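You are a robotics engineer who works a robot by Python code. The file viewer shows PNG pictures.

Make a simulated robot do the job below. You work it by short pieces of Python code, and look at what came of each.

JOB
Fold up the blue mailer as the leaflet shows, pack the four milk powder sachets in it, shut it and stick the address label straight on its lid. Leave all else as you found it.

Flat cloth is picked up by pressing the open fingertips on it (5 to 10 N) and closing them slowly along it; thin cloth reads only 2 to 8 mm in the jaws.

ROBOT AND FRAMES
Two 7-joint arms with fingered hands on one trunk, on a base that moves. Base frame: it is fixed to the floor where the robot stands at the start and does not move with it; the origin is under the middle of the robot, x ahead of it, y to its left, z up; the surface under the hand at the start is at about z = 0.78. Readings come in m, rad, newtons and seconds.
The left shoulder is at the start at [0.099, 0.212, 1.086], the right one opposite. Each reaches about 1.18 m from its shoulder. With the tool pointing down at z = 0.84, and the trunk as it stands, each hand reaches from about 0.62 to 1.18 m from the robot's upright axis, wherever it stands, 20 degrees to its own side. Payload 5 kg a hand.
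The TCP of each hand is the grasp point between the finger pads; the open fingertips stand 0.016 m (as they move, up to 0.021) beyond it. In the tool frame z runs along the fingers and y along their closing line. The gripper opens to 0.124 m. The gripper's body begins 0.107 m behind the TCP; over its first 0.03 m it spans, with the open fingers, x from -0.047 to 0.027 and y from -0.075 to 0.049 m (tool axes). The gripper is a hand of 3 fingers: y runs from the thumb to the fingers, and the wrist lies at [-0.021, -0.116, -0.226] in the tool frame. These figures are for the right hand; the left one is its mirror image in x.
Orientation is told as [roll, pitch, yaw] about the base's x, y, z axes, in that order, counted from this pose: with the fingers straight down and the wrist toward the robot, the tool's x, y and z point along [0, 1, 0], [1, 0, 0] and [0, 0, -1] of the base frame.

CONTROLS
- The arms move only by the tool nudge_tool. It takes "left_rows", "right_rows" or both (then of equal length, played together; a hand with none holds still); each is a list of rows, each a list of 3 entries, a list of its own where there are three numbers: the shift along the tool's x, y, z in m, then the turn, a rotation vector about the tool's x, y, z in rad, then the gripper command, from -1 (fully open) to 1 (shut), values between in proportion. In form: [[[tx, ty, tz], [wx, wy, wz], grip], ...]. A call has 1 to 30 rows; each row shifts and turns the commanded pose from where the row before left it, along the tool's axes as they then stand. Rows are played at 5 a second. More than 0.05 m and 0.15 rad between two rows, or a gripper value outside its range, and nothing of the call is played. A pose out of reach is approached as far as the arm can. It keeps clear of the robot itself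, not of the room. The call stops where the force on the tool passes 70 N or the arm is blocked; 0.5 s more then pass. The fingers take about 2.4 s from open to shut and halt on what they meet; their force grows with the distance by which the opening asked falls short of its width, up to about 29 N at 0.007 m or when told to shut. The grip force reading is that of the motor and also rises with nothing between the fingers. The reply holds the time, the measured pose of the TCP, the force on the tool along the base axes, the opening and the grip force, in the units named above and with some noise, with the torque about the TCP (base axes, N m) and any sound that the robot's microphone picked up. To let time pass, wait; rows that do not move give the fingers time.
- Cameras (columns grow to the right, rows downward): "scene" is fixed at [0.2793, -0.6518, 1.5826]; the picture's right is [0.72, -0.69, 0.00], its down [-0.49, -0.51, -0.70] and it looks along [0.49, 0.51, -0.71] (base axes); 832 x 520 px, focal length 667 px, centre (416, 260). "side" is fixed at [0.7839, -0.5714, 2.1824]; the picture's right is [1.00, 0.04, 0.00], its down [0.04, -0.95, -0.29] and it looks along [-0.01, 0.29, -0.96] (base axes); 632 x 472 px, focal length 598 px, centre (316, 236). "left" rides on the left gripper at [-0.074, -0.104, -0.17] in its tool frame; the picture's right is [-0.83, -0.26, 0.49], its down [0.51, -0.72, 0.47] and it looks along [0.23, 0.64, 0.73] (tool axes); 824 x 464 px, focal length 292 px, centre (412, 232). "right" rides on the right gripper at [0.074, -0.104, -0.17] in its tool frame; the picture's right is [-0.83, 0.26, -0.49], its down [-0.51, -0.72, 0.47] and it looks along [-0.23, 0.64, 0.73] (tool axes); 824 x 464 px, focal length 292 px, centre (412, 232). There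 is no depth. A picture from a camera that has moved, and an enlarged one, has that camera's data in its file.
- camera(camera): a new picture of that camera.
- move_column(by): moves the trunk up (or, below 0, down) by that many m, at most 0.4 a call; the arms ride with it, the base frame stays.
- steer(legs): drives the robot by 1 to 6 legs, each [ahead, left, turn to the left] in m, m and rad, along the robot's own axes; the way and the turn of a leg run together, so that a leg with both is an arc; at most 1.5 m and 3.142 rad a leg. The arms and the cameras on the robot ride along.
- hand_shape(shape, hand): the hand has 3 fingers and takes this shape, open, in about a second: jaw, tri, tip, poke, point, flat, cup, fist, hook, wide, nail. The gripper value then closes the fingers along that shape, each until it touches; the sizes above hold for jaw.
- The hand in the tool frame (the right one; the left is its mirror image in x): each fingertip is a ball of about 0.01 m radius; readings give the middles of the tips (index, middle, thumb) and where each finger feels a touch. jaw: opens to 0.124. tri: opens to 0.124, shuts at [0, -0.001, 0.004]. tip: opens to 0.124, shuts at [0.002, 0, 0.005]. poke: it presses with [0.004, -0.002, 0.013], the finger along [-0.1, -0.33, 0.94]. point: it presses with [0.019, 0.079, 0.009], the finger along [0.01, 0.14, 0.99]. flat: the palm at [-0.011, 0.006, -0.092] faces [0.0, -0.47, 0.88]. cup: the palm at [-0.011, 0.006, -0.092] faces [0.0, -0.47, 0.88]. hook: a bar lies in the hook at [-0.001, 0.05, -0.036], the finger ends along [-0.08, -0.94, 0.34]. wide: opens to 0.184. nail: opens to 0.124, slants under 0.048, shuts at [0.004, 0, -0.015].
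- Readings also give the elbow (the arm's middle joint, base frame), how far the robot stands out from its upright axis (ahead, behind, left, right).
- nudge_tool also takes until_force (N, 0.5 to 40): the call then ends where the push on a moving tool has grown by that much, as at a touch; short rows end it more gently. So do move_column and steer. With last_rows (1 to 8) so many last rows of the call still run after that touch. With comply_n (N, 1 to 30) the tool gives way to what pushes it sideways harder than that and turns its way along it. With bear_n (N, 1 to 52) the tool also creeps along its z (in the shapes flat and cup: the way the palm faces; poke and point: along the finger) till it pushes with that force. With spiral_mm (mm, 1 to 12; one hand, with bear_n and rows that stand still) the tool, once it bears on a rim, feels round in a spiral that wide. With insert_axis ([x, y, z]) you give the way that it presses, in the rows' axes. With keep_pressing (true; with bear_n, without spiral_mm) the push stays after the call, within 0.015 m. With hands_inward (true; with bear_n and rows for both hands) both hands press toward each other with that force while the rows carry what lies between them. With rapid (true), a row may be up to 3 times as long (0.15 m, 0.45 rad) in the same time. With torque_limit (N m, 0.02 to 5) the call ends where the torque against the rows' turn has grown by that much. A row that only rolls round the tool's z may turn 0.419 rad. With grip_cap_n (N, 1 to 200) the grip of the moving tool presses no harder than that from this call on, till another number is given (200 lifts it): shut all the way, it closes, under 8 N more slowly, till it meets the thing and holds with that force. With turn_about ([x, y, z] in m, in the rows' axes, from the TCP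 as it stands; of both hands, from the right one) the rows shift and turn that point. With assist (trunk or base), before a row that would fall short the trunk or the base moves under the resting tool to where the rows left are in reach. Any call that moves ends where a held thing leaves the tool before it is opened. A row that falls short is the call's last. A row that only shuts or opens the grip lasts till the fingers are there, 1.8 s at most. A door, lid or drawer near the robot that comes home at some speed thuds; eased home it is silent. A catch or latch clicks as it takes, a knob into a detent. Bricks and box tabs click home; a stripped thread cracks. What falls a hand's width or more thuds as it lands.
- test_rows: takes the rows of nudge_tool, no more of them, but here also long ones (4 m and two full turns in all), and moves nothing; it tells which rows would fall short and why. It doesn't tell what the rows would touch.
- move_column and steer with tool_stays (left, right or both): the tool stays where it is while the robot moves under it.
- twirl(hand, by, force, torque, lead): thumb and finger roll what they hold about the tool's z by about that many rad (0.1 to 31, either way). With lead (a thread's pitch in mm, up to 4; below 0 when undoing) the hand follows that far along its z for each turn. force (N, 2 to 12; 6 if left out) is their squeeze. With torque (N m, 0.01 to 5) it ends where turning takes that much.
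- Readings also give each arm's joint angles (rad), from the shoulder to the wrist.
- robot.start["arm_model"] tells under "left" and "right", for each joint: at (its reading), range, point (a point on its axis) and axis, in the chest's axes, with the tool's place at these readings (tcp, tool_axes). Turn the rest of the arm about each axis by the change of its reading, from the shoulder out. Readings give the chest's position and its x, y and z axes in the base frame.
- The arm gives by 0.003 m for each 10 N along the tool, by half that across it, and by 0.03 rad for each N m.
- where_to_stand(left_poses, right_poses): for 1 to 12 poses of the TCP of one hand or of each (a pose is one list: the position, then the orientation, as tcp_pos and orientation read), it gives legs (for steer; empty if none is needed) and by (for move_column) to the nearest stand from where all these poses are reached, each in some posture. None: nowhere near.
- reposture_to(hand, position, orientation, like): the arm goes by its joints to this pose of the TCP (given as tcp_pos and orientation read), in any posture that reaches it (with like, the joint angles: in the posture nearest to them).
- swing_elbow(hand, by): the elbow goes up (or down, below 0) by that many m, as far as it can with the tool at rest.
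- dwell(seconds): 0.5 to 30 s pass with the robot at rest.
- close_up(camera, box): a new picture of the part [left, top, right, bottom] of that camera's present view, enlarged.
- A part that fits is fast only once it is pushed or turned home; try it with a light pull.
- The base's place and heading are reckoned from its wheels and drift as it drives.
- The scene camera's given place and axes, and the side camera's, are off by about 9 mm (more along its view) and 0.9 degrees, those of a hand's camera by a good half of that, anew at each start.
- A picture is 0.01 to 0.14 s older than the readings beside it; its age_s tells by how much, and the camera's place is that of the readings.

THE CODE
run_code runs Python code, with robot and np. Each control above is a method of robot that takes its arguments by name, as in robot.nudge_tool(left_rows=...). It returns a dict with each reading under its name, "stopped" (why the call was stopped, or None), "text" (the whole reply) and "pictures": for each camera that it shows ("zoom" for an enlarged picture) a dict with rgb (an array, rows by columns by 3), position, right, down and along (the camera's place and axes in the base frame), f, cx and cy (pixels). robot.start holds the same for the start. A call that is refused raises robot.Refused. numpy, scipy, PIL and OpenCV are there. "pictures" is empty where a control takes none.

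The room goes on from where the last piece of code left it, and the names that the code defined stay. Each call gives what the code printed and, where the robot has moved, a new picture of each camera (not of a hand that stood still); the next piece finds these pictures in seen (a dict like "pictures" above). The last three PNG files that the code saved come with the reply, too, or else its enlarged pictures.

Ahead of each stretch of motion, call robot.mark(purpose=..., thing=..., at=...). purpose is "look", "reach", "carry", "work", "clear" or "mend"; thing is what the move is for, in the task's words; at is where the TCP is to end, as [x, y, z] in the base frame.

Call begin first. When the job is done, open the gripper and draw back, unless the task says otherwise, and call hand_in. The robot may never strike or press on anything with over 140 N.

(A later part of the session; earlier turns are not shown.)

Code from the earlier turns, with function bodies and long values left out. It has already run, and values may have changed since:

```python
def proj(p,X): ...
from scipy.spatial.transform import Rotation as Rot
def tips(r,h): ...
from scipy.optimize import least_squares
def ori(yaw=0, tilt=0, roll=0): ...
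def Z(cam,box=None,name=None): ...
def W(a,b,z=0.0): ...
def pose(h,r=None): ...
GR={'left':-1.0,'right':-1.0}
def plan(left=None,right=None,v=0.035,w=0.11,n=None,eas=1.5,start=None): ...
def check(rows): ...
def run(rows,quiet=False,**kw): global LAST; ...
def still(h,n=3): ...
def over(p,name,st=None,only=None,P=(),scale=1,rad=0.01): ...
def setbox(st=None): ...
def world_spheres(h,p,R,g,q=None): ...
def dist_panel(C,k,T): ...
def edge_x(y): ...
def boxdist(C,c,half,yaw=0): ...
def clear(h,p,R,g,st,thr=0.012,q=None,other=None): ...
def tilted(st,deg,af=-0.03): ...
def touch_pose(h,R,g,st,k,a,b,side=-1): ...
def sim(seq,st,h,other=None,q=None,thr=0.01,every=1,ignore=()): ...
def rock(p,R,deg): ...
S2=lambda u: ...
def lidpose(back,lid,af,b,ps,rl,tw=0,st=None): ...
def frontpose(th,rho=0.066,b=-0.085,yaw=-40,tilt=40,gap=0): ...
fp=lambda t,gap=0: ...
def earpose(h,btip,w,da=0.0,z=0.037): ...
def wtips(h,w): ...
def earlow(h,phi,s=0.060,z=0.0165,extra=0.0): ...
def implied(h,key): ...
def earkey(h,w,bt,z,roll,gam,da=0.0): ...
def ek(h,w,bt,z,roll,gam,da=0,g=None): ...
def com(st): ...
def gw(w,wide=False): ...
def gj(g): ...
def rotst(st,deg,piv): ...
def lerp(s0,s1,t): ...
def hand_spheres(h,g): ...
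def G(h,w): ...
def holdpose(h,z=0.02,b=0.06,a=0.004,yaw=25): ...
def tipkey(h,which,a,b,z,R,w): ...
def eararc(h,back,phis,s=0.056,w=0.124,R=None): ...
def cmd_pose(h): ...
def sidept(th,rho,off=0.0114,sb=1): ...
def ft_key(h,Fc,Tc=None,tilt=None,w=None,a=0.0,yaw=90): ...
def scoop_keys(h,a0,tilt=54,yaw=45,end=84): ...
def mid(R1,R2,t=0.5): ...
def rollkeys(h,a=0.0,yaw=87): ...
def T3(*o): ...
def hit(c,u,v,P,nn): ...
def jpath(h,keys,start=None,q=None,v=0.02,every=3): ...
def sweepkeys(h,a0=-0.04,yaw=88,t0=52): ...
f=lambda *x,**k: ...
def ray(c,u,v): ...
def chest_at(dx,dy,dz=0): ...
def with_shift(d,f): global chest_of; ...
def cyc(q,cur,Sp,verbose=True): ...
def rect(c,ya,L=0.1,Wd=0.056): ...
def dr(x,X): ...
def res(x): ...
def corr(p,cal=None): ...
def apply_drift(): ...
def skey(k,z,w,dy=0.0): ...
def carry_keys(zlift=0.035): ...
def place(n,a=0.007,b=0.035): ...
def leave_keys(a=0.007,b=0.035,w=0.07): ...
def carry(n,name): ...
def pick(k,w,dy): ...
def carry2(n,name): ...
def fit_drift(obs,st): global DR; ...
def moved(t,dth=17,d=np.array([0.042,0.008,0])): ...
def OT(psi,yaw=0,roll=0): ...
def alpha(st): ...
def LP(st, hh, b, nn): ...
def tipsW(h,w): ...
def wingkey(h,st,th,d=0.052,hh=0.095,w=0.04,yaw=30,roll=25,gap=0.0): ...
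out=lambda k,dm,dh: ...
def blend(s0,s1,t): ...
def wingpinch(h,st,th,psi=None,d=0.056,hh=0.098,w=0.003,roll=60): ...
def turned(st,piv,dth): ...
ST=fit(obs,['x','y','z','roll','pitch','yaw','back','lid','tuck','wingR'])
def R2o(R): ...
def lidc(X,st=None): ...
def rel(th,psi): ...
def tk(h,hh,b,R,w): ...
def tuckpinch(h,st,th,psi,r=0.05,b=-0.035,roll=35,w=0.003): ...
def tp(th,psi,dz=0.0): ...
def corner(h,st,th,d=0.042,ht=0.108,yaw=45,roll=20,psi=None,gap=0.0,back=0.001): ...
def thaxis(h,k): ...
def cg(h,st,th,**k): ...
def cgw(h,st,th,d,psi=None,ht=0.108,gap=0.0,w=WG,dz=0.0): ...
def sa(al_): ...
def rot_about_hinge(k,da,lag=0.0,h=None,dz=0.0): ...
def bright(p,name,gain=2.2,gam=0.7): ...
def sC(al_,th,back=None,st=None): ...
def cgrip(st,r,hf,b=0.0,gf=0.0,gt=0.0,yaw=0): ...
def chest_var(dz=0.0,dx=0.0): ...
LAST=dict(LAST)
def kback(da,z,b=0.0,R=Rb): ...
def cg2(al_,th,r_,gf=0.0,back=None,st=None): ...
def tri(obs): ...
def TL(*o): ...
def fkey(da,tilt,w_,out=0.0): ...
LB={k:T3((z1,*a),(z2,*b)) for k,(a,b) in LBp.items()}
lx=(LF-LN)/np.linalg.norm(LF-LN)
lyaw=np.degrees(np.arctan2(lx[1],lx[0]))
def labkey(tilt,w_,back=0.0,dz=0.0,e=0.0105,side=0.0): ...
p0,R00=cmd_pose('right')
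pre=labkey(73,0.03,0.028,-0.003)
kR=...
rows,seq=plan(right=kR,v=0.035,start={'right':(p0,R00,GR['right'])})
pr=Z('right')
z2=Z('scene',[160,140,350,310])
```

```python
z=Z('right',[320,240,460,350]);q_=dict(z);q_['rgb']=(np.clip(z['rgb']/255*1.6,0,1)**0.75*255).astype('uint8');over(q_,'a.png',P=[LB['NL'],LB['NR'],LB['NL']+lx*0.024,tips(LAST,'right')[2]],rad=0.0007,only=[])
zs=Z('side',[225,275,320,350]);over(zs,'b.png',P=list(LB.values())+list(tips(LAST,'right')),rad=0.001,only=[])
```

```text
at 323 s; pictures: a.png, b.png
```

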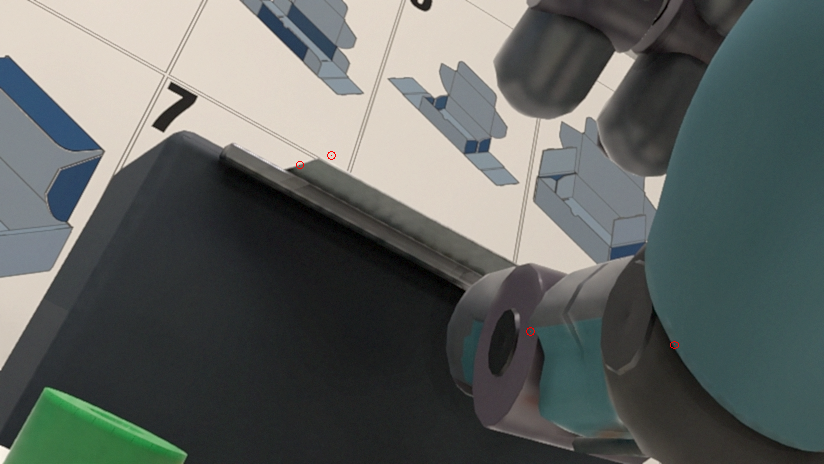

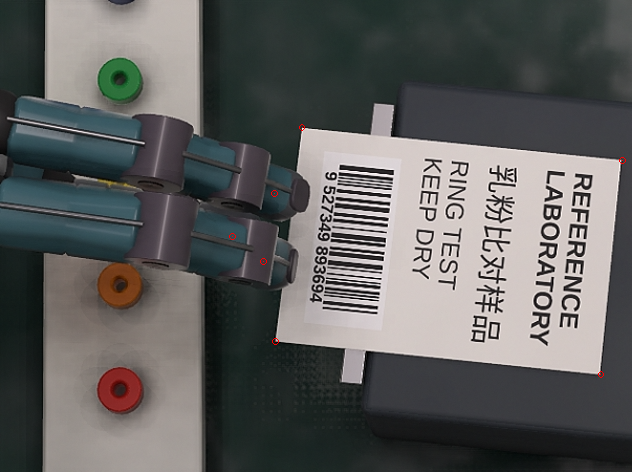

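```python
kin=labkey(73,0.018,0.0015,-0.004);kcl=labkey(73,0.0,0.0015,0.0)
print(kin[0],kcl[0])
rows,seq=plan(right=[kin,(kcl[0],kcl[1],G('right',0.006))],v=0.008)
sim(seq,ST,'right',thr=0.012,ignore=('T-disp',))
rows['right']+=[[[0,0,0],[0,0,0],1.0]]*2
r=run(rows,grip_cap_n=10)
print(tips(LAST,'right').round(4))
z=Z('right',[320,240,460,350]);bright(z,'a.png',1.6)
zs=Z('side',[225,275,320,350]);over(zs,'b.png',P=list(LB.values())+list(tips(LAST,'right')),rad=0.001,only=[])
z1=Z('scene',[400,310,560,450],'c.png')
```

```text
[ 0.6858 -0.3485  0.8614] [ 0.683  -0.3484  0.8568]
right end q [ 0.06  0.16  0.54  1.6  -0.58  0.62  0.89] elbow [ 0.06 -0.14  0.88]
t 326.4 stopped None
right [0.6835, -0.3465, 0.8587] ori [  0.7 -72.8  -2.8] F [-0.2, 0.1, 2.1] w 0.0001 gf 9.8 q [0.056, 0.169, 0.529, 1.602, -0.569, 0.62, 0.892] elb [0.0539, -0.1371, 0.8764]
left_mean force [0.26, -0.08, -0.16]
right_mean force [0.27, -0.46, 0.84]
right_touch [[0.0081, 0.0008, 0.0068], [-0.0166, 0.001, 0.0071], [0.0001, -0.0028, 0.001]]
["right joints allow a turn about the tool's z of: [4.189, -3.491]"]
[[ 0.6897 -0.3391  0.8636]
 [ 0.6897 -0.3624  0.8652]
 [ 0.6835 -0.3468  0.8482]]
at 326 s; pictures: scene, right, side, a.png, b.png, c.png
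```

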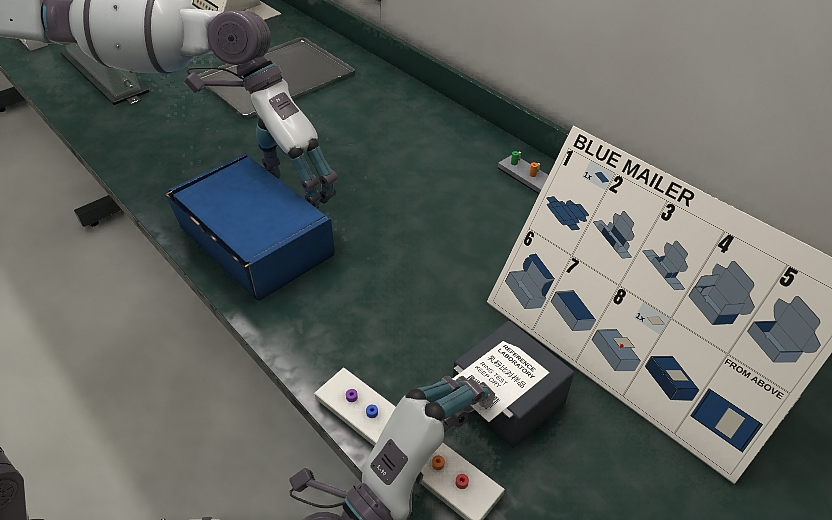

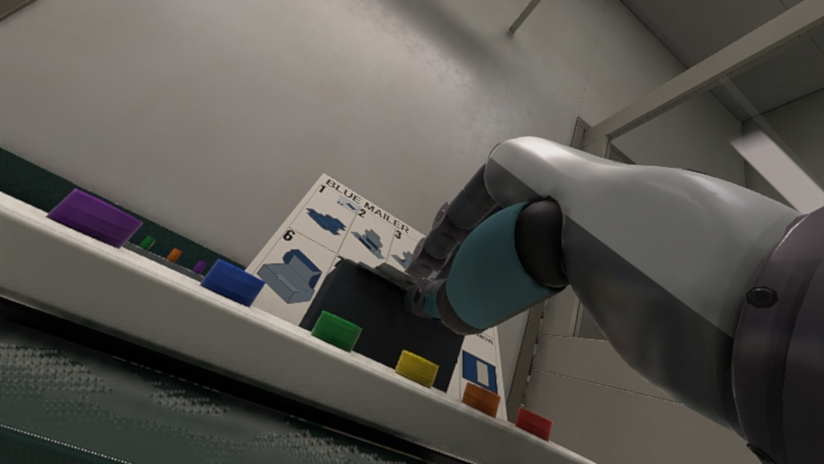

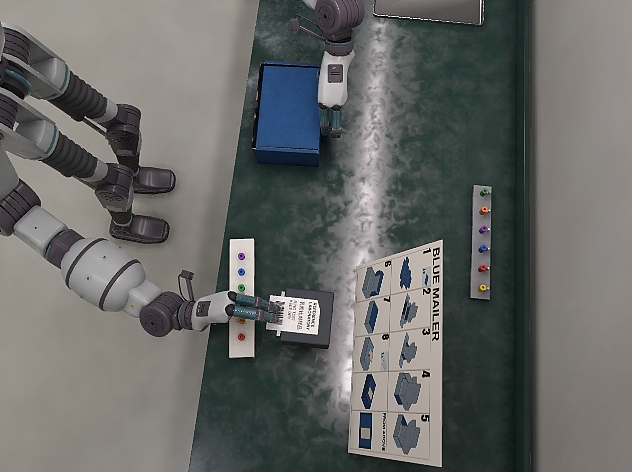

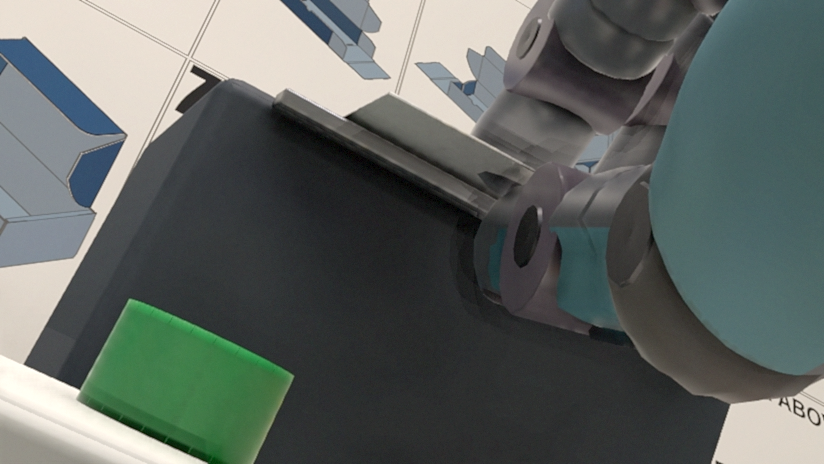

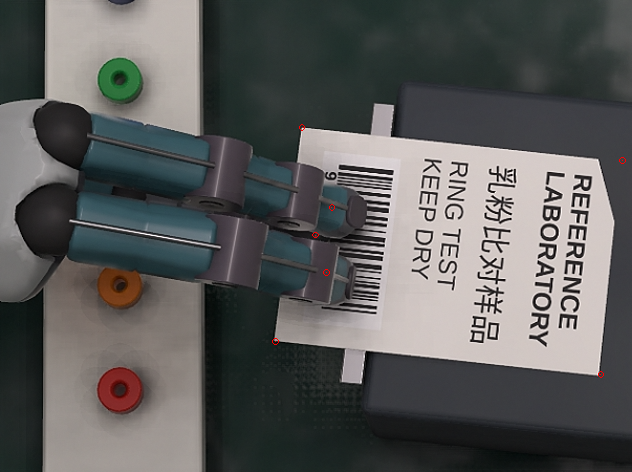

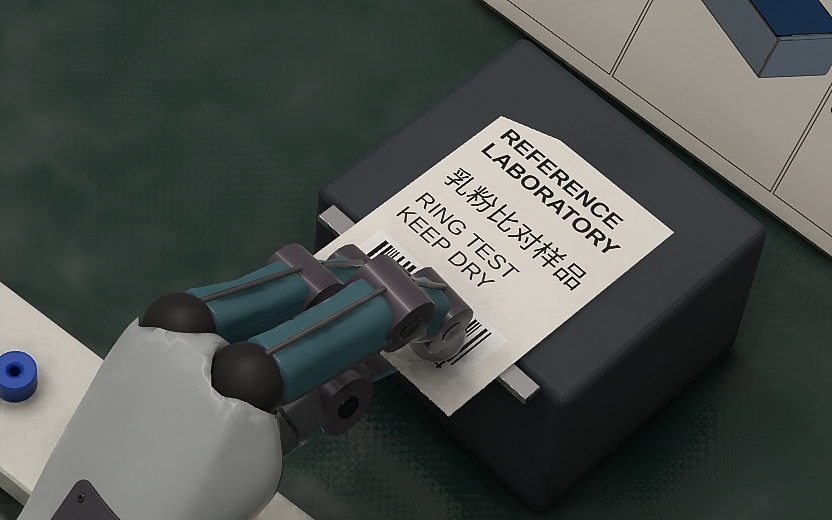

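```python
p0,R00=pose('right')
robot.mark(purpose='carry',thing='address label',at=[float(x) for x in W(-0.046,-0.02,0.105)])
kP=[(p0+[-0.004,0,0.015],R00,1.0),(p0+[-0.022,0.01,0.06],R00,1.0)]
rows,seq=plan(right=kP,v=0.008)
r=run(rows,until_force=12)
z=Z('right',[280,210,500,400]);bright(z,'a.png',1.6)
zs=Z('side',[225,265,330,350],'b.png')
z1=Z('scene',[390,270,570,440],'c.png')
```

```text
t 329.6 stopped None
right [0.6604, -0.3359, 0.918] ori [  0.9 -72.8  -2.9] F [-0.5, 0.3, 0.0] w 0.0001 gf 10.0 q [-0.037, 0.199, 0.515, 1.792, -0.562, 0.489, 0.962] elb [0.0139, -0.1526, 0.8899]
right_touch [[0.0079, -0.0004, 0.0037], [-0.0163, -0.0001, 0.0044], [0.0002, -0.0004, 0.0027]]
["right joints allow a turn about the tool's z of: [0.698, -3.491]"]
at 330 s; pictures: scene, right, side, a.png, b.png, c.png
```

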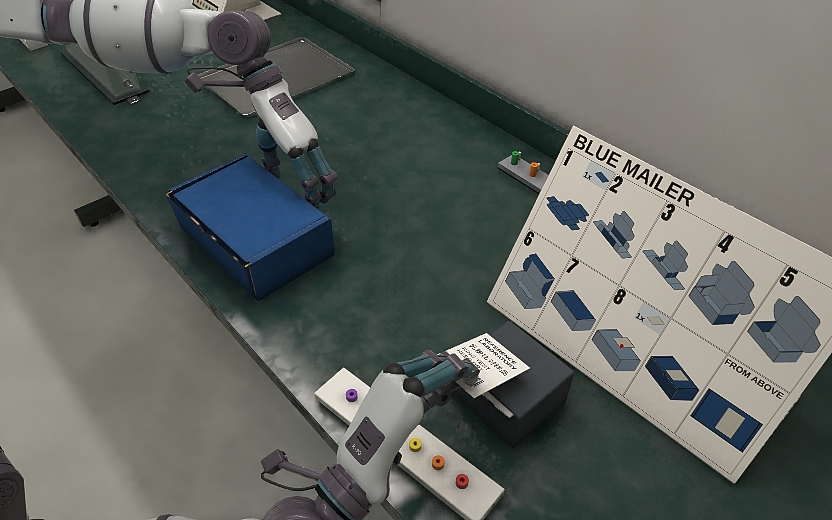

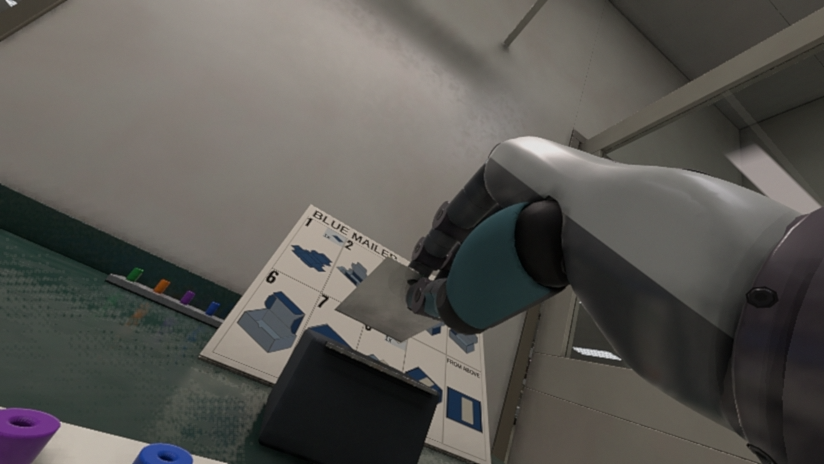

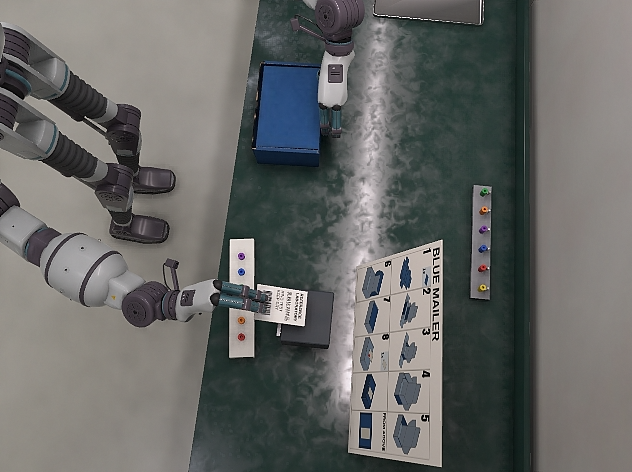

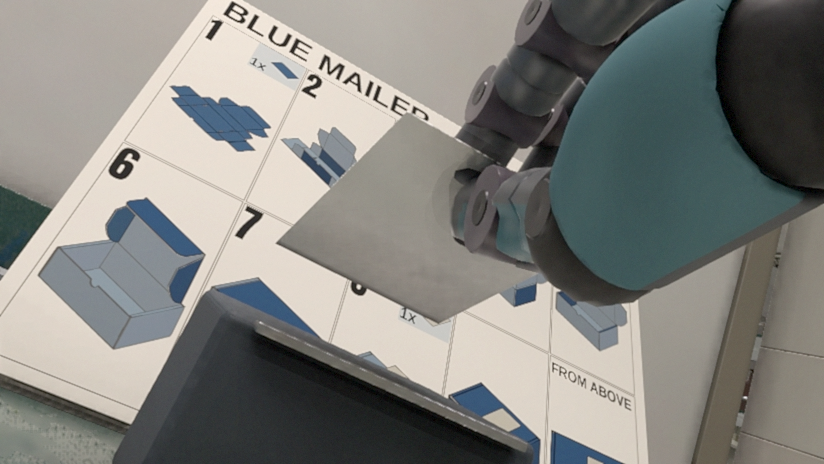

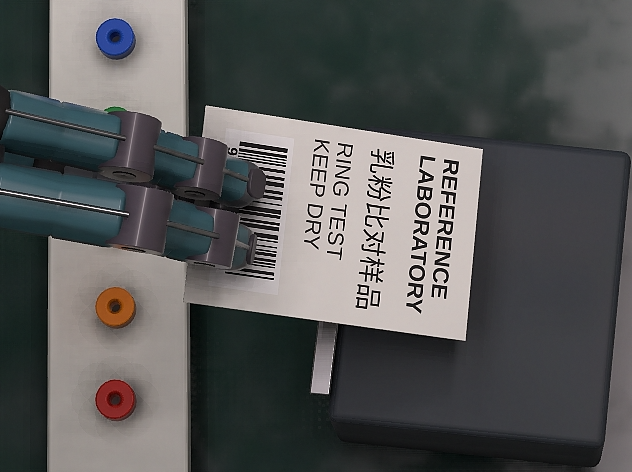

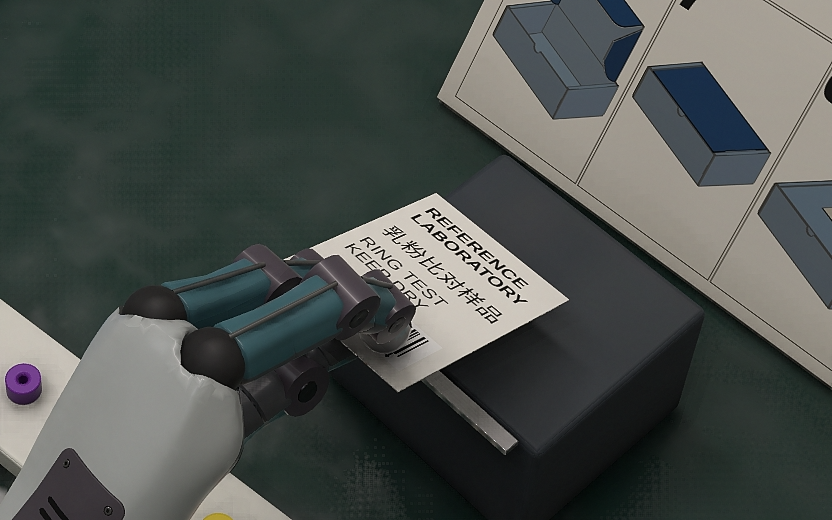

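```python
LC=dict(NL=np.array([-0.05725,0.0381,0]),NR=np.array([-0.05725,-0.0381,0]),FL=np.array([0.05725,0.0381,0]),FR=np.array([0.05725,-0.0381,0]))
def fitlab(obs,x0):
    C=[corr(o[0]) for o in obs]
    def res(x):
        R=Rot.from_euler('xyz',x[3:],degrees=True).as_matrix();out=[]
        for c,o in zip(C,obs):
            X=x[:3]+R@LC[o[3]];d=(X-c['position'])@c['along'];out+=list((proj(c,X)-o[1:3])*d/c['f']*1000)
        return np.array(out)
    s=least_squares(res,x0,x_scale=[.01]*3+[5]*3);print('centre',s.x[:3].round(4),'rpy',s.x[3:].round(1),'res',np.linalg.norm(s.fun.reshape(-1,2),axis=1).round(1))
    return s.x[:3],Rot.from_euler('xyz',s.x[3:],degrees=True).as_matrix()
of=[(zs,206,106,'NL'),(zs,184,302,'NR'),(zs,482,149,'FL'),(zs,466,340,'FR'),(z1,397,391,'NR'),(z1,437,194,'FL'),(z1,569,299,'FR')]
oh=[(z,408,112,'NL'),(z,276,242,'FL'),(z,439,323,'FR')]
x0=[0.71,-0.34,0.9,0,18,-3]
cl,Rl_=fitlab(of,x0);cl2,Rl2=fitlab(of+oh,x0)
p,R=pose('right');print('in tool',(R.T@(cl-p)).round(4),[ (Rl_.T@(t-cl)).round(4) for t in tips(LAST,'right')])
zb=Z('side',[240,55,335,172]);bright(zb,'a.png',1.6)
zc=Z('scene',[160,145,345,305]);bright(zc,'b.png',1.8)
```

```text
centre [ 0.7052 -0.3386  0.8997] rpy [-0.3 20.7 -1.4] res [0.4 0.3 0.5 0.3 0.4 0.5 0.2]
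centre [ 0.7055 -0.3378  0.8994] rpy [ 0.1 20.6 -1.2] res [0.9 0.7 1.2 0.8 0.1 1.3 0.5 1.7 1.9 1.6]
in tool [-0.0012 -0.0042  0.0482] [array([-0.045 ,  0.0091,  0.0088]), array([-0.0446, -0.0141,  0.0096]), array([-0.0452,  0.0018, -0.0077])]
at 330 s; pictures: a.png, b.png
```

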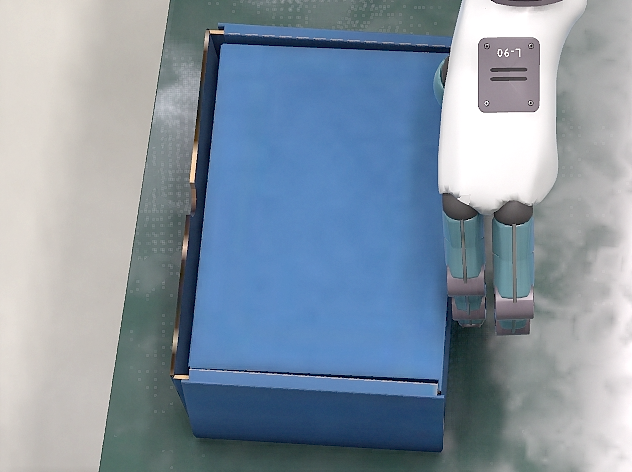

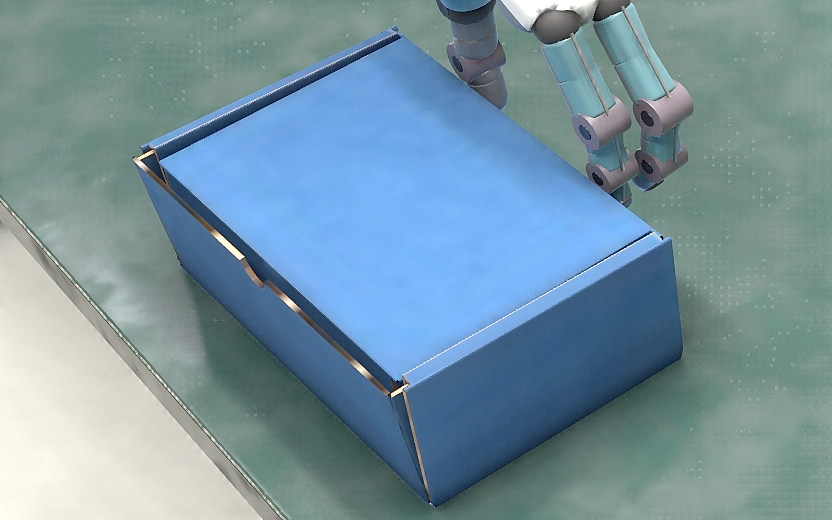

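```python
Q=dict(lidFL=T3((zb,220,44),(zc,159,160)),lidFR=T3((zb,189,368),(zc,397,381)),lidBR=T3((zb,440,380),(zc,655,230)),sRF=T3((zb,181,381),(zc,406,391)),sRB=T3((zb,444,396),(zc,671,238)),sLF=T3((zb,218,24),(zc,140,149)),bRF=T3((zb,195,437),(zc,435,507)),bRB=T3((zb,442,451),(zc,682,357)))
for k,v in Q.items(): print(k,v.round(4))
def hd(v): return round(float(np.degrees(np.arctan2(v[1],v[0]))),2)
print(hd(Q['lidFL']-Q['lidFR'])-90,hd(Q['lidBR']-Q['lidFR']),hd(Q['sRB']-Q['sRF']),hd(Q['sLF']-Q['sRF'])-90,hd(Q['bRB']-Q['bRF']))
print('centre walls',((Q['sRB']+Q['sLF'])/2).round(4),'centre lid',((Q['lidBR']+Q['lidFL'])/2).round(4))
```

```text
lidFL [0.6124 0.2689 0.8616]
lidFR [0.612  0.0501 0.8591]
lidBR [0.7626 0.0484 0.8639]
sRF [0.6092 0.0387 0.8632]
sRB [0.7654 0.0389 0.8629]
sLF [0.6098 0.283  0.8619]
bRF [0.6101 0.0385 0.7821]
bRB [0.7648 0.0395 0.7799]
-0.09000000000000341 -0.65 0.09 -0.14000000000000057 0.38
centre walls [0.6876 0.161  0.8624] centre lid [0.6875 0.1586 0.8628]
at 330 s; pictures: none, as the robot has not moved
```

```python
ST.update(x=0.6875,y=0.1605,yaw=-0.1,z=0.7812,pitch=0,roll=0,back=90.5,lid=91,tuck=88);setbox(ST)
p,R=pose('right');cT=R.T@(cl-p);RT=R.T@Rl_      # the label in the tool
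TG=np.array([0.6875,0.1405]);TY=-0.1;ZF=0.8632
def labpose(slope,dz=0.0,dx=0.0,dy=0.0,yaw=TY):
    """tool pose with the label at this slope and its far edge dz above its place"""
    Rw=Rot.from_euler('xyz',[0,slope,yaw],degrees=True).as_matrix()
    far=np.array([TG[0]+0.05725+dx,TG[1]+dy,ZF+dz]);c=far-Rw@[0.05725,0,0];Rt=Rw@RT.T
    return c-Rt@cT,Rt,1.0
hov=labpose(20.7,0.008,-0.003);print(hov[0],R2o(hov[1]))
kR=[(np.array([0.64,-0.25,0.945]),mid(R,hov[1],0.3),1.0),labpose(20.7,0.035,-0.022,-0.14),labpose(20.7,0.018,-0.012,-0.02),hov]
rows,seq=plan(right=kR,v=0.035)
q=sim(seq,ST,'right',thr=0.02);check(rows);jpath('right',kR)
Cl,rl_,Nl=world_spheres('left',*pose('left'),GR['left'])
g=np.array([[a,b,0] for a in np.linspace(-.057,.057,8) for b in np.linspace(-.038,.038,6)])
for p_,R_,_ in seq['right']:
    X=(g@RT.T+cT)@R_.T+p_;print(round(X[:,2].min(),3),round((np.linalg.norm(X[:,None]-Cl[None],axis=2)-rl_).min(),3),end=' | ')
```

```text
[0.6434 0.1423 0.9097] [  1.8 -72.9  -2.6]
right end q [-0.19 -0.38 -0.08  1.96 -0.47  0.42  0.11] elbow [-0.04  0.14  0.93]
16 rows: every row is in reach
right fingertips at the last pose, as now bent (base frame): [[0.652, 0.149, 0.913], [0.653, 0.125, 0.913], [0.646, 0.142, 0.898]]
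0 [-0.028 -0.489  0.141] [-0.05  0.19  0.51  1.81 -0.57  0.48  0.96] [ 0.01 -0.15  0.89] 0.0 0.0
3 [-0.042 -0.439  0.161] [-0.1   0.14  0.46  1.94 -0.59  0.41  0.95] [-0.02 -0.12  0.89] 0.0 0.0
6 [-0.05  -0.384  0.165] [-0.13  0.07  0.41  2.02 -0.63  0.37  0.91] [-0.03 -0.09  0.89] 0.0 0.0
9 [-0.055 -0.327  0.164] [-0.15 -0.02  0.34  2.07 -0.67  0.36  0.86] [-0.04 -0.05  0.89] 0.0 0.0
12 [-0.059 -0.268  0.162] [-0.17 -0.1   0.27  2.1  -0.71  0.36  0.8 ] [-0.05 -0.    0.9 ] 0.0 0.0
15 [-0.062 -0.21   0.159] [-0.19 -0.2   0.2   2.12 -0.76  0.37  0.72] [-0.05  0.05  0.9 ] 0.0 0.0
18 [-0.063 -0.152  0.156] [-0.2  -0.3   0.13  2.11 -0.8   0.4   0.64] [-0.06  0.09  0.92] 0.0 0.0
21 [-0.06  -0.093  0.15 ] [-0.22 -0.38  0.05  2.07 -0.77  0.42  0.51] [-0.06  0.13  0.93] 0.0 0.0
24 [-0.053 -0.037  0.139] [-0.22 -0.38 -0.06  2.01 -0.56  0.41  0.21] [-0.05  0.14  0.93] 0.0 0.0
26 [-0.044 -0.018  0.13 ] [-0.19 -0.38 -0.08  1.96 -0.47  0.42  0.11] [-0.04  0.14  0.93] 0.0 0.0
max step 0.1
0.885 0.371 | 0.895 0.346 | 0.905 0.316 | 0.906 0.285 | 0.906 0.253 | 0.905 0.221 | 0.904 0.19 | 0.903 0.159 | 0.902 0.13 | 0.9 0.103 | 0.898 0.075 | 0.895 0.05 | 0.891 0.037 | 0.885 0.033 | 0.878 0.028 | 0.871 0.023 |
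at 330 s; pictures: scene, side
```

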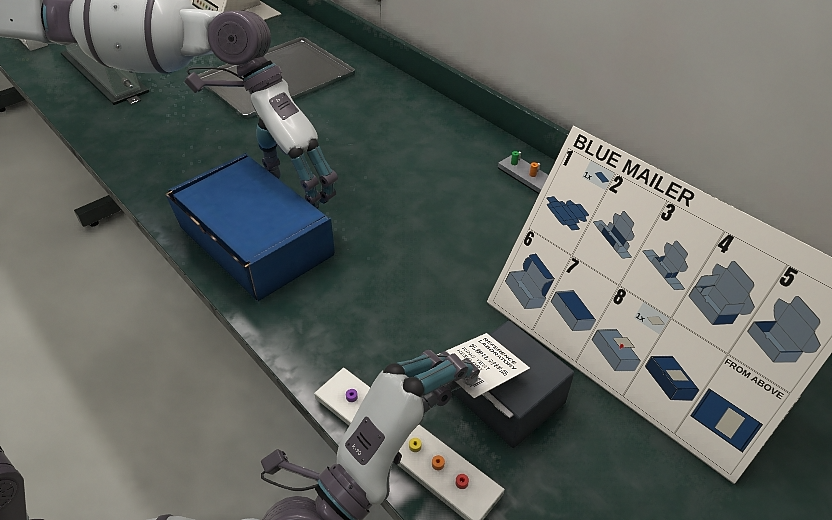

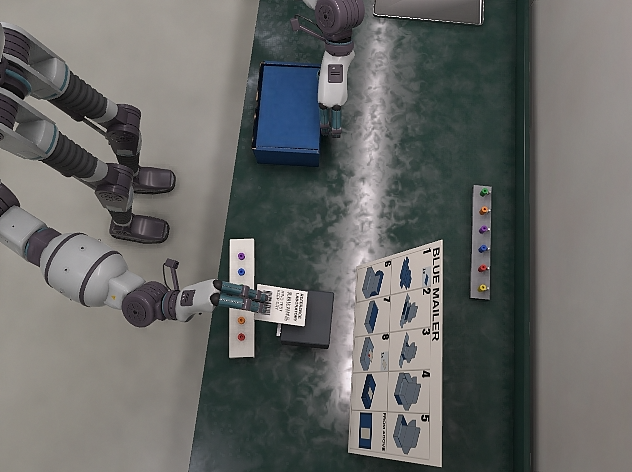

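```python
r=run(rows)
zs=Z('side',[240,55,335,172]);bright(zs,'a.png',1.1,0.85)
z1=Z('scene',[160,145,345,305]);bright(z1,'b.png',1.2,0.85)
pl=Z('left',None,'c.png')
```

```text
t 336.0 stopped None
right [0.645, 0.1386, 0.9071] ori [  0.3 -73.   -1.5] F [1.1, 0.0, -0.2] w 0.0001 gf 10.3 q [0.005, 0.223, -0.56, 1.951, 1.108, 0.688, -1.192] elb [0.031, -0.127, 0.8797]
right_touch [[0.0077, 0.0, 0.004], [-0.0152, 0.001, 0.0038], [0.0011, 0.0001, 0.0041]]
["right joints allow a turn about the tool's z of: [0.524, -4.189]"]
at 336 s; pictures: scene, right, side, a.png, b.png, c.png
```

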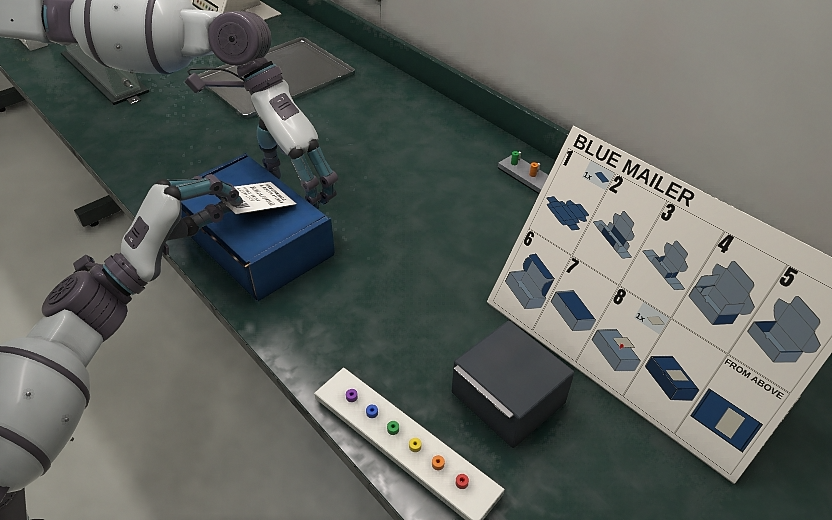

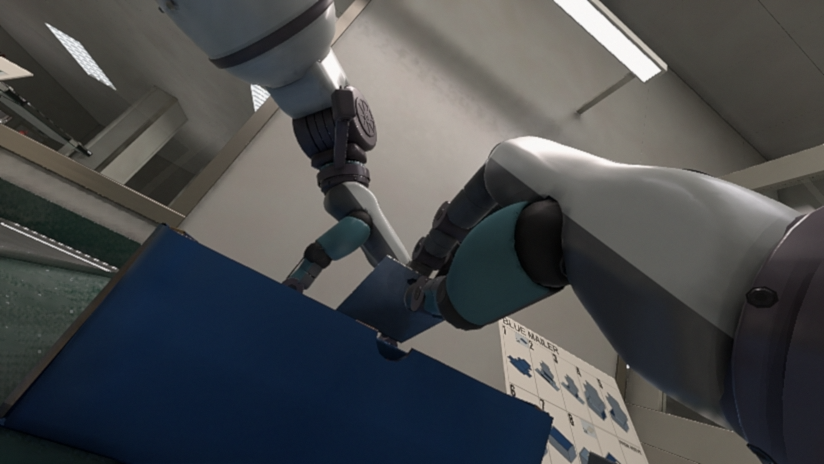

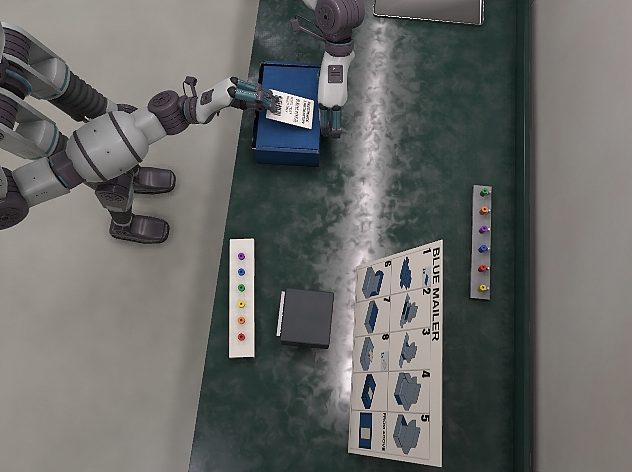

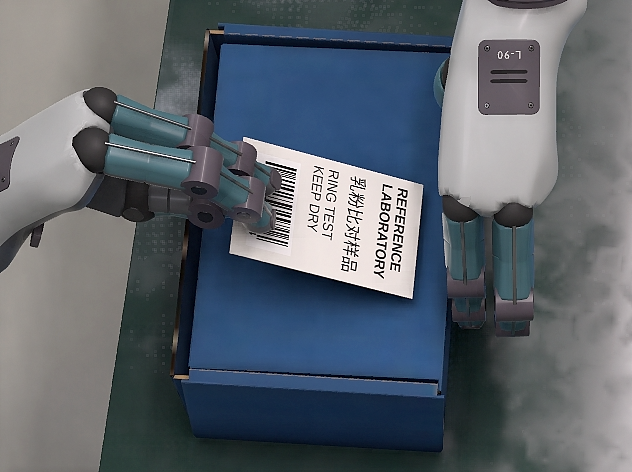

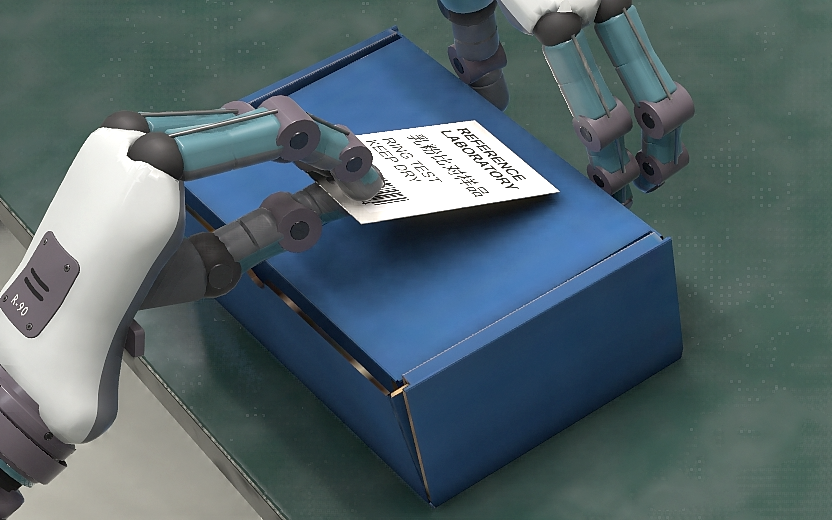

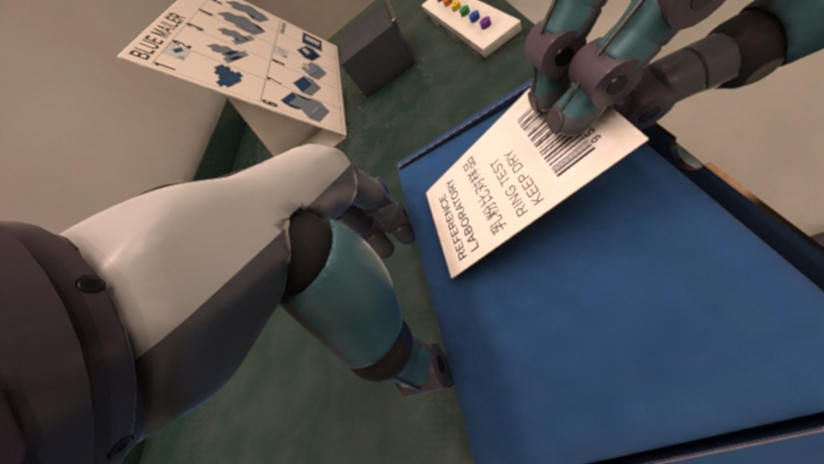

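```python
of=[(zs,244,138,'NL'),(zs,229,253,'NR'),(zs,422,184,'FL'),(zs,413,298,'FR'),(z1,361,224,'NR'),(z1,475,120,'FL'),(z1,559,192,'FR')]
oh=[(pl,648,139,'NL'),(pl,452,278,'FL'),(pl,426,192,'FR')]
x0=[0.69,0.14,0.89,0,20,0]
cl2,Rl2=fitlab(of+oh,x0);cl,Rl_=fitlab(of,x0)
print('far edge',(cl+Rl_@[0.05725,0,0]).round(4))
p,R=pose('right');cT=R.T@(cl-p);RT=R.T@Rl_;print(cT.round(4),[ (Rl_.T@(t-cl)).round(4) for t in tips(LAST,'right')])
sl0=Rot.from_matrix(Rl_).as_euler('xyz',degrees=True)[1]
td=labpose(sl0,0.0)
# flatten about the far edge; the hand keeps its tilt
def flat(slope):
    piv=cT+RT@[-0.045,0,0];k=labpose(slope,0.0);return (k[0]+k[1]@piv-td[1]@piv,td[1],1.0)
fl=flat(13.5)
print(td[0],R2o(td[1]),fl[0],clear('right',*fl,ST,0.012))
print([ (fl[0]+fl[1]@np.array(t)).round(4) for t in LAST['right_fingertips']])
```

```text
centre [0.6903 0.1374 0.89  ] rpy [ 0.5 20.7 -1.2] res [1.  0.1 1.  0.5 0.5 0.3 0.8 1.4 0.3 0.3]
centre [0.6902 0.1378 0.8897] rpy [ 0.6 20.7 -1. ] res [1.2 0.  0.7 0.3 0.4 0.4 0.5]
far edge [0.7437 0.1368 0.8695]
[ 0.0001 -0.0034  0.0483] [array([-0.0442,  0.0083,  0.0072]), array([-0.0452, -0.015 ,  0.0085]), array([-0.0442,  0.0011, -0.008 ])]
[0.646  0.1406 0.9008] [ -1.5 -73.    1.3] [0.6422 0.1406 0.8886] {'thb-front': 3, 'thbT-lid': 7, 'thb-lid': 7, 'thb-tuck': 7, 'thbT-front': 9, 'thbT-tuck': 9}
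[array([0.6486, 0.149 , 0.8936]), array([0.6482, 0.1257, 0.8951]), array([0.6433, 0.1418, 0.8792])]
at 336 s; pictures: none, as the robot has not moved
```

```python
k2mm=labpose(sl0,0.002)
RLp=OT(9,-86,0);wl=0.03
def lkey(X,R=RLp,w_=wl): return (np.array(X)-R@tipsW('left',w_)[0],R,G('left',w_))
pL,RL=pose('left')
hovL=lkey([0.7335,0.1405-0.022,0.888])
print([(hovL[0]+hovL[1]@t).round(4) for t in tipsW('left',wl)])
kL=[(pL+[0.004,0,0.03],RL,G('left',0.07)),(hovL[0]+[0.022,0.004,0.008],mid(RL,RLp,0.6),G('left',0.04)),hovL]
rows,seq=plan(left=kL,right=[k2mm],v=0.014)
sim(seq,ST,'left',thr=0.012);print(len(rows['left']))
for h in rows: rows[h]+=[[[0,0,0],[0,0,0],rows[h][-1][2]]]
r=run(rows)
zs=Z('side',[240,55,335,172]);bright(zs,'a.png',1.1,0.85)
z1=Z('scene',[160,145,345,305]);bright(z1,'b.png',1.2,0.85)
pl=Z('left',None,'c.png');print(tips(LAST,'left').round(4))
```

```text
[array([0.7335, 0.1185, 0.888 ]), array([0.7584, 0.1192, 0.8909]), array([0.7389, 0.168 , 0.8899])]
left 0 [0.784 0.161 0.857]  {'thbT-back': 2, 'thbT-lid': 2, 'idxT-back': 3, 'idxT-lid': 3, 'idx-back': 4, 'idx-lid': 4, 'thb-back': 8, 'thb-lid': 8}
left 1 [0.786 0.161 0.869]  {'idxT-back': 5, 'idxT-lid': 5, 'thbT-back': 6, 'thbT-lid': 6}
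left 2 [0.786 0.161 0.881]  {'idxT-back': 10, 'idxT-lid': 10}
left end q [ 1.26  0.6  -1.28  1.73  1.3  -0.94 -0.57] elbow [0.47 0.63 1.13]
8
t 338.3 stopped None
left [0.7409, 0.1402, 0.8933] ori [  9.2  -0.5 -86. ] F [0.4, 0.0, 0.5] w 0.0303 gf 0.0 q [1.267, 0.59, -1.288, 1.723, 1.295, -0.937, -0.564] elb [0.4705, 0.6263, 1.1293]
right [0.6478, 0.1431, 0.9036] ori [  0.2 -72.9  -0.4] F [0.6, 1.0, 0.4] w 0.0001 gf 9.5 q [0.016, 0.23, -0.567, 1.937, 1.105, 0.682, -1.171] elb [0.0365, -0.1306, 0.8801]
right_touch [[0.0077, -0.0007, 0.0043], [-0.0153, -0.0005, 0.0048], [0.0003, -0.0009, 0.004]]
["left joints allow a turn about the tool's z of: [2.793, -2.269]", "right joints allow a turn about the tool's z of: [0.524, -4.189]"]
[[0.7347 0.1154 0.888 ]
 [0.7592 0.1181 0.891 ]
 [0.7395 0.1654 0.8898]]
at 338 s; pictures: scene, right, left, side, a.png, b.png, c.png
```

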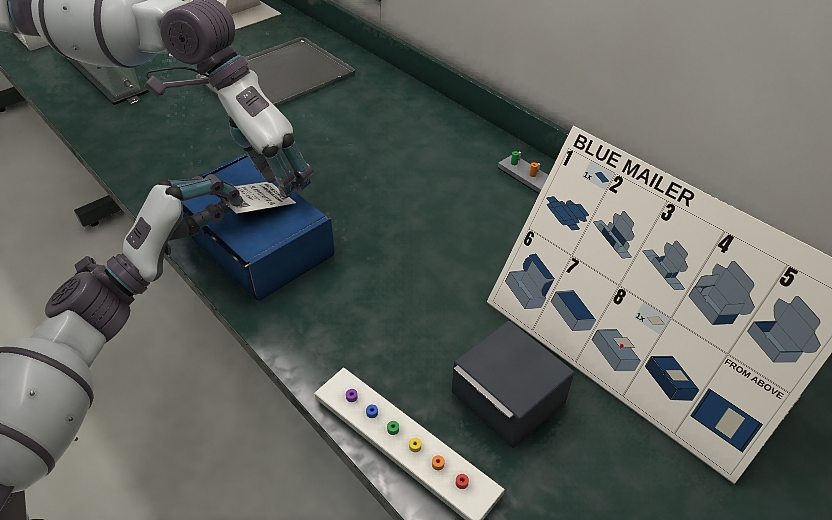

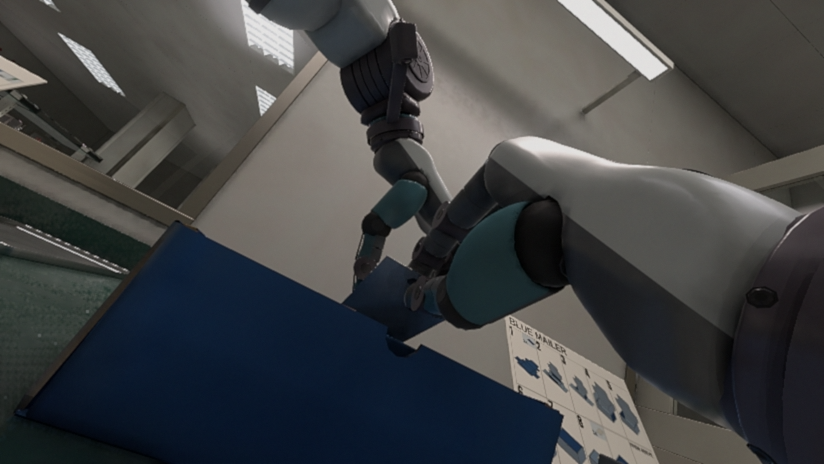

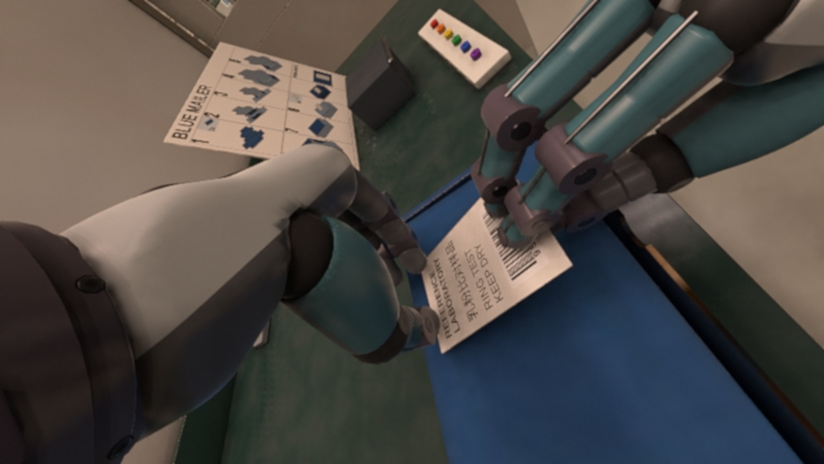

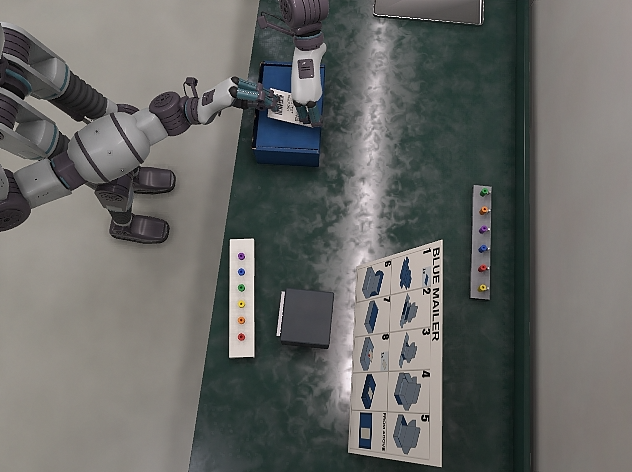

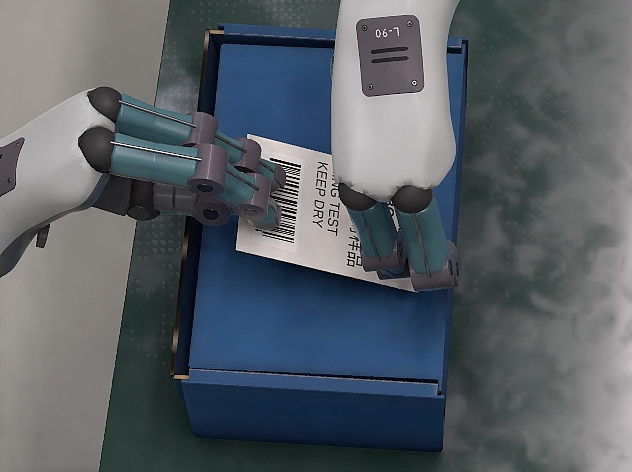

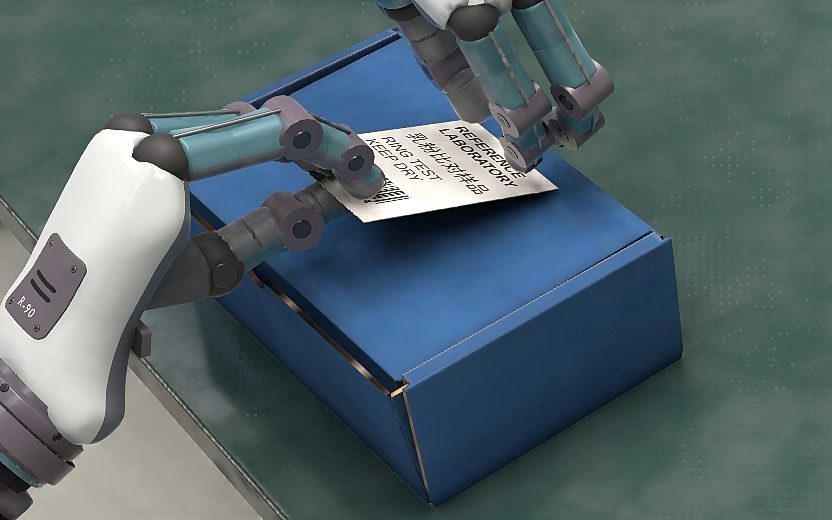

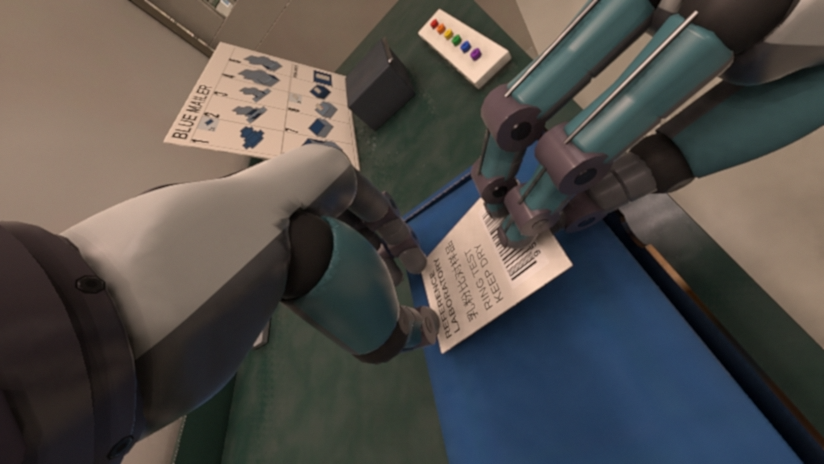

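```python
of=[(zs,247,135,'NL'),(zs,235,250,'NR'),(zs,417,292,'FR'),(z1,364,222,'NR'),(z1,558,189,'FR')]
oh=[(pl,573,265,'NL'),(pl,442,353,'FL')]
cl2,Rl2=fitlab(of,x0);cl,Rl_=fitlab(of+oh,x0)
print('far edge',(cl+Rl_@[0.05725,0,0]).round(4),(cl2+Rl2@[0.05725,0,0]).round(4))
print('lid back corners',T3((zs,463,54),(z1,401,37)).round(4),Q['lidBR'].round(4))
```

```text
centre [0.6923 0.1426 0.8861] rpy [-0.2 21.1 -0. ] res [0.8 0.2 0.7 0.1 0.3]
centre [0.6926 0.1418 0.8874] rpy [ 0.8 21.  -0.3] res [0.9 0.1 1.  0.1 0.7 1.1 0.5]
far edge [0.746  0.1416 0.8669] [0.7457 0.1425 0.8655]
lid back corners [0.763  0.2713 0.8627] [0.7626 0.0484 0.8639]
at 338 s; pictures: none, as the robot has not moved
```

```python
p,R=pose('right');pL,RL=pose('left')
kR=[(p+[-0.001,-0.0012,-0.003],R,1.0),(p+[-0.0032,-0.0012,-0.009],R,1.0),(p+[-0.0048,-0.0012,-0.0148],R,1.0)]
kL=[(pL+[-0.0015,0.002,-0.007],RL,GR['left'])]
rows,seq=plan(left=kL,right=kR,v=0.004)
r=run(rows,until_force=4)
robot.mark(purpose='work',thing='address label',at=[float(x) for x in pL+[-0.001,0.002,-0.013]])
r=run({'left':still('left',5)},bear_n=3,keep_pressing=True)
print(tips(LAST,'left').round(4),LAST['right_ft_force'])
z1=Z('scene',[180,150,330,270]);bright(z1,'b.png',1.2,0.85)
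pl=Z('left',None,'c.png');zs=Z('side',[240,55,335,172]);bright(zs,'a.png',1.1,0.85)
```

```text
t 339.9 stopped None
left [0.7399, 0.144, 0.8867] ori [  9.1  -0.5 -86. ] F [0.2, -0.3, 0.3] w 0.0314 gf 0.1 q [1.258, 0.597, -1.288, 1.719, 1.295, -0.93, -0.572] elb [0.4694, 0.6273, 1.1247]
right [0.6412, 0.1424, 0.8896] ori [  0.2 -73.   -0.4] F [-0.6, 0.5, 0.6] w 0.0001 gf 9.9 q [0.012, 0.243, -0.581, 1.911, 1.079, 0.712, -1.133] elb [0.035, -0.1366, 0.8818]
right_touch [[0.0086, 0.0004, 0.0054], [-0.0153, 0.0005, 0.0054], [0.0013, 0.0, 0.0033]]
["left joints allow a turn about the tool's z of: [2.793, -2.269]", "right joints allow a turn about the tool's z of: [0.524, -4.189]"]
t 341.3 stopped None
left [0.7409, 0.1435, 0.8854] ori [  9.1  -0.8 -85.9] F [1.9, 0.2, 3.8] w 0.0305 gf 0.1 q [1.253, 0.595, -1.288, 1.714, 1.295, -0.923, -0.578] elb [0.4663, 0.6247, 1.1252]
left_mean force [-0.04, -0.13, 1.9]
left_touch [[-0.0139, 0.025, 0.0161], None, None]
right_mean force [-0.01, 0.11, 0.03]
right_touch [[0.008, -0.0002, 0.0048], [-0.0151, 0.0, 0.0051], [0.0009, -0.001, 0.0037]]
["left joints allow a turn about the tool's z of: [2.793, -2.269]"]
[[0.734  0.1184 0.8797]
 [0.7587 0.1197 0.8847]
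 [0.7397 0.1693 0.8818]] [-0.5, -0.6, -0.7]
at 341 s; pictures: scene, right, left, side, b.png, c.png, a.png
```

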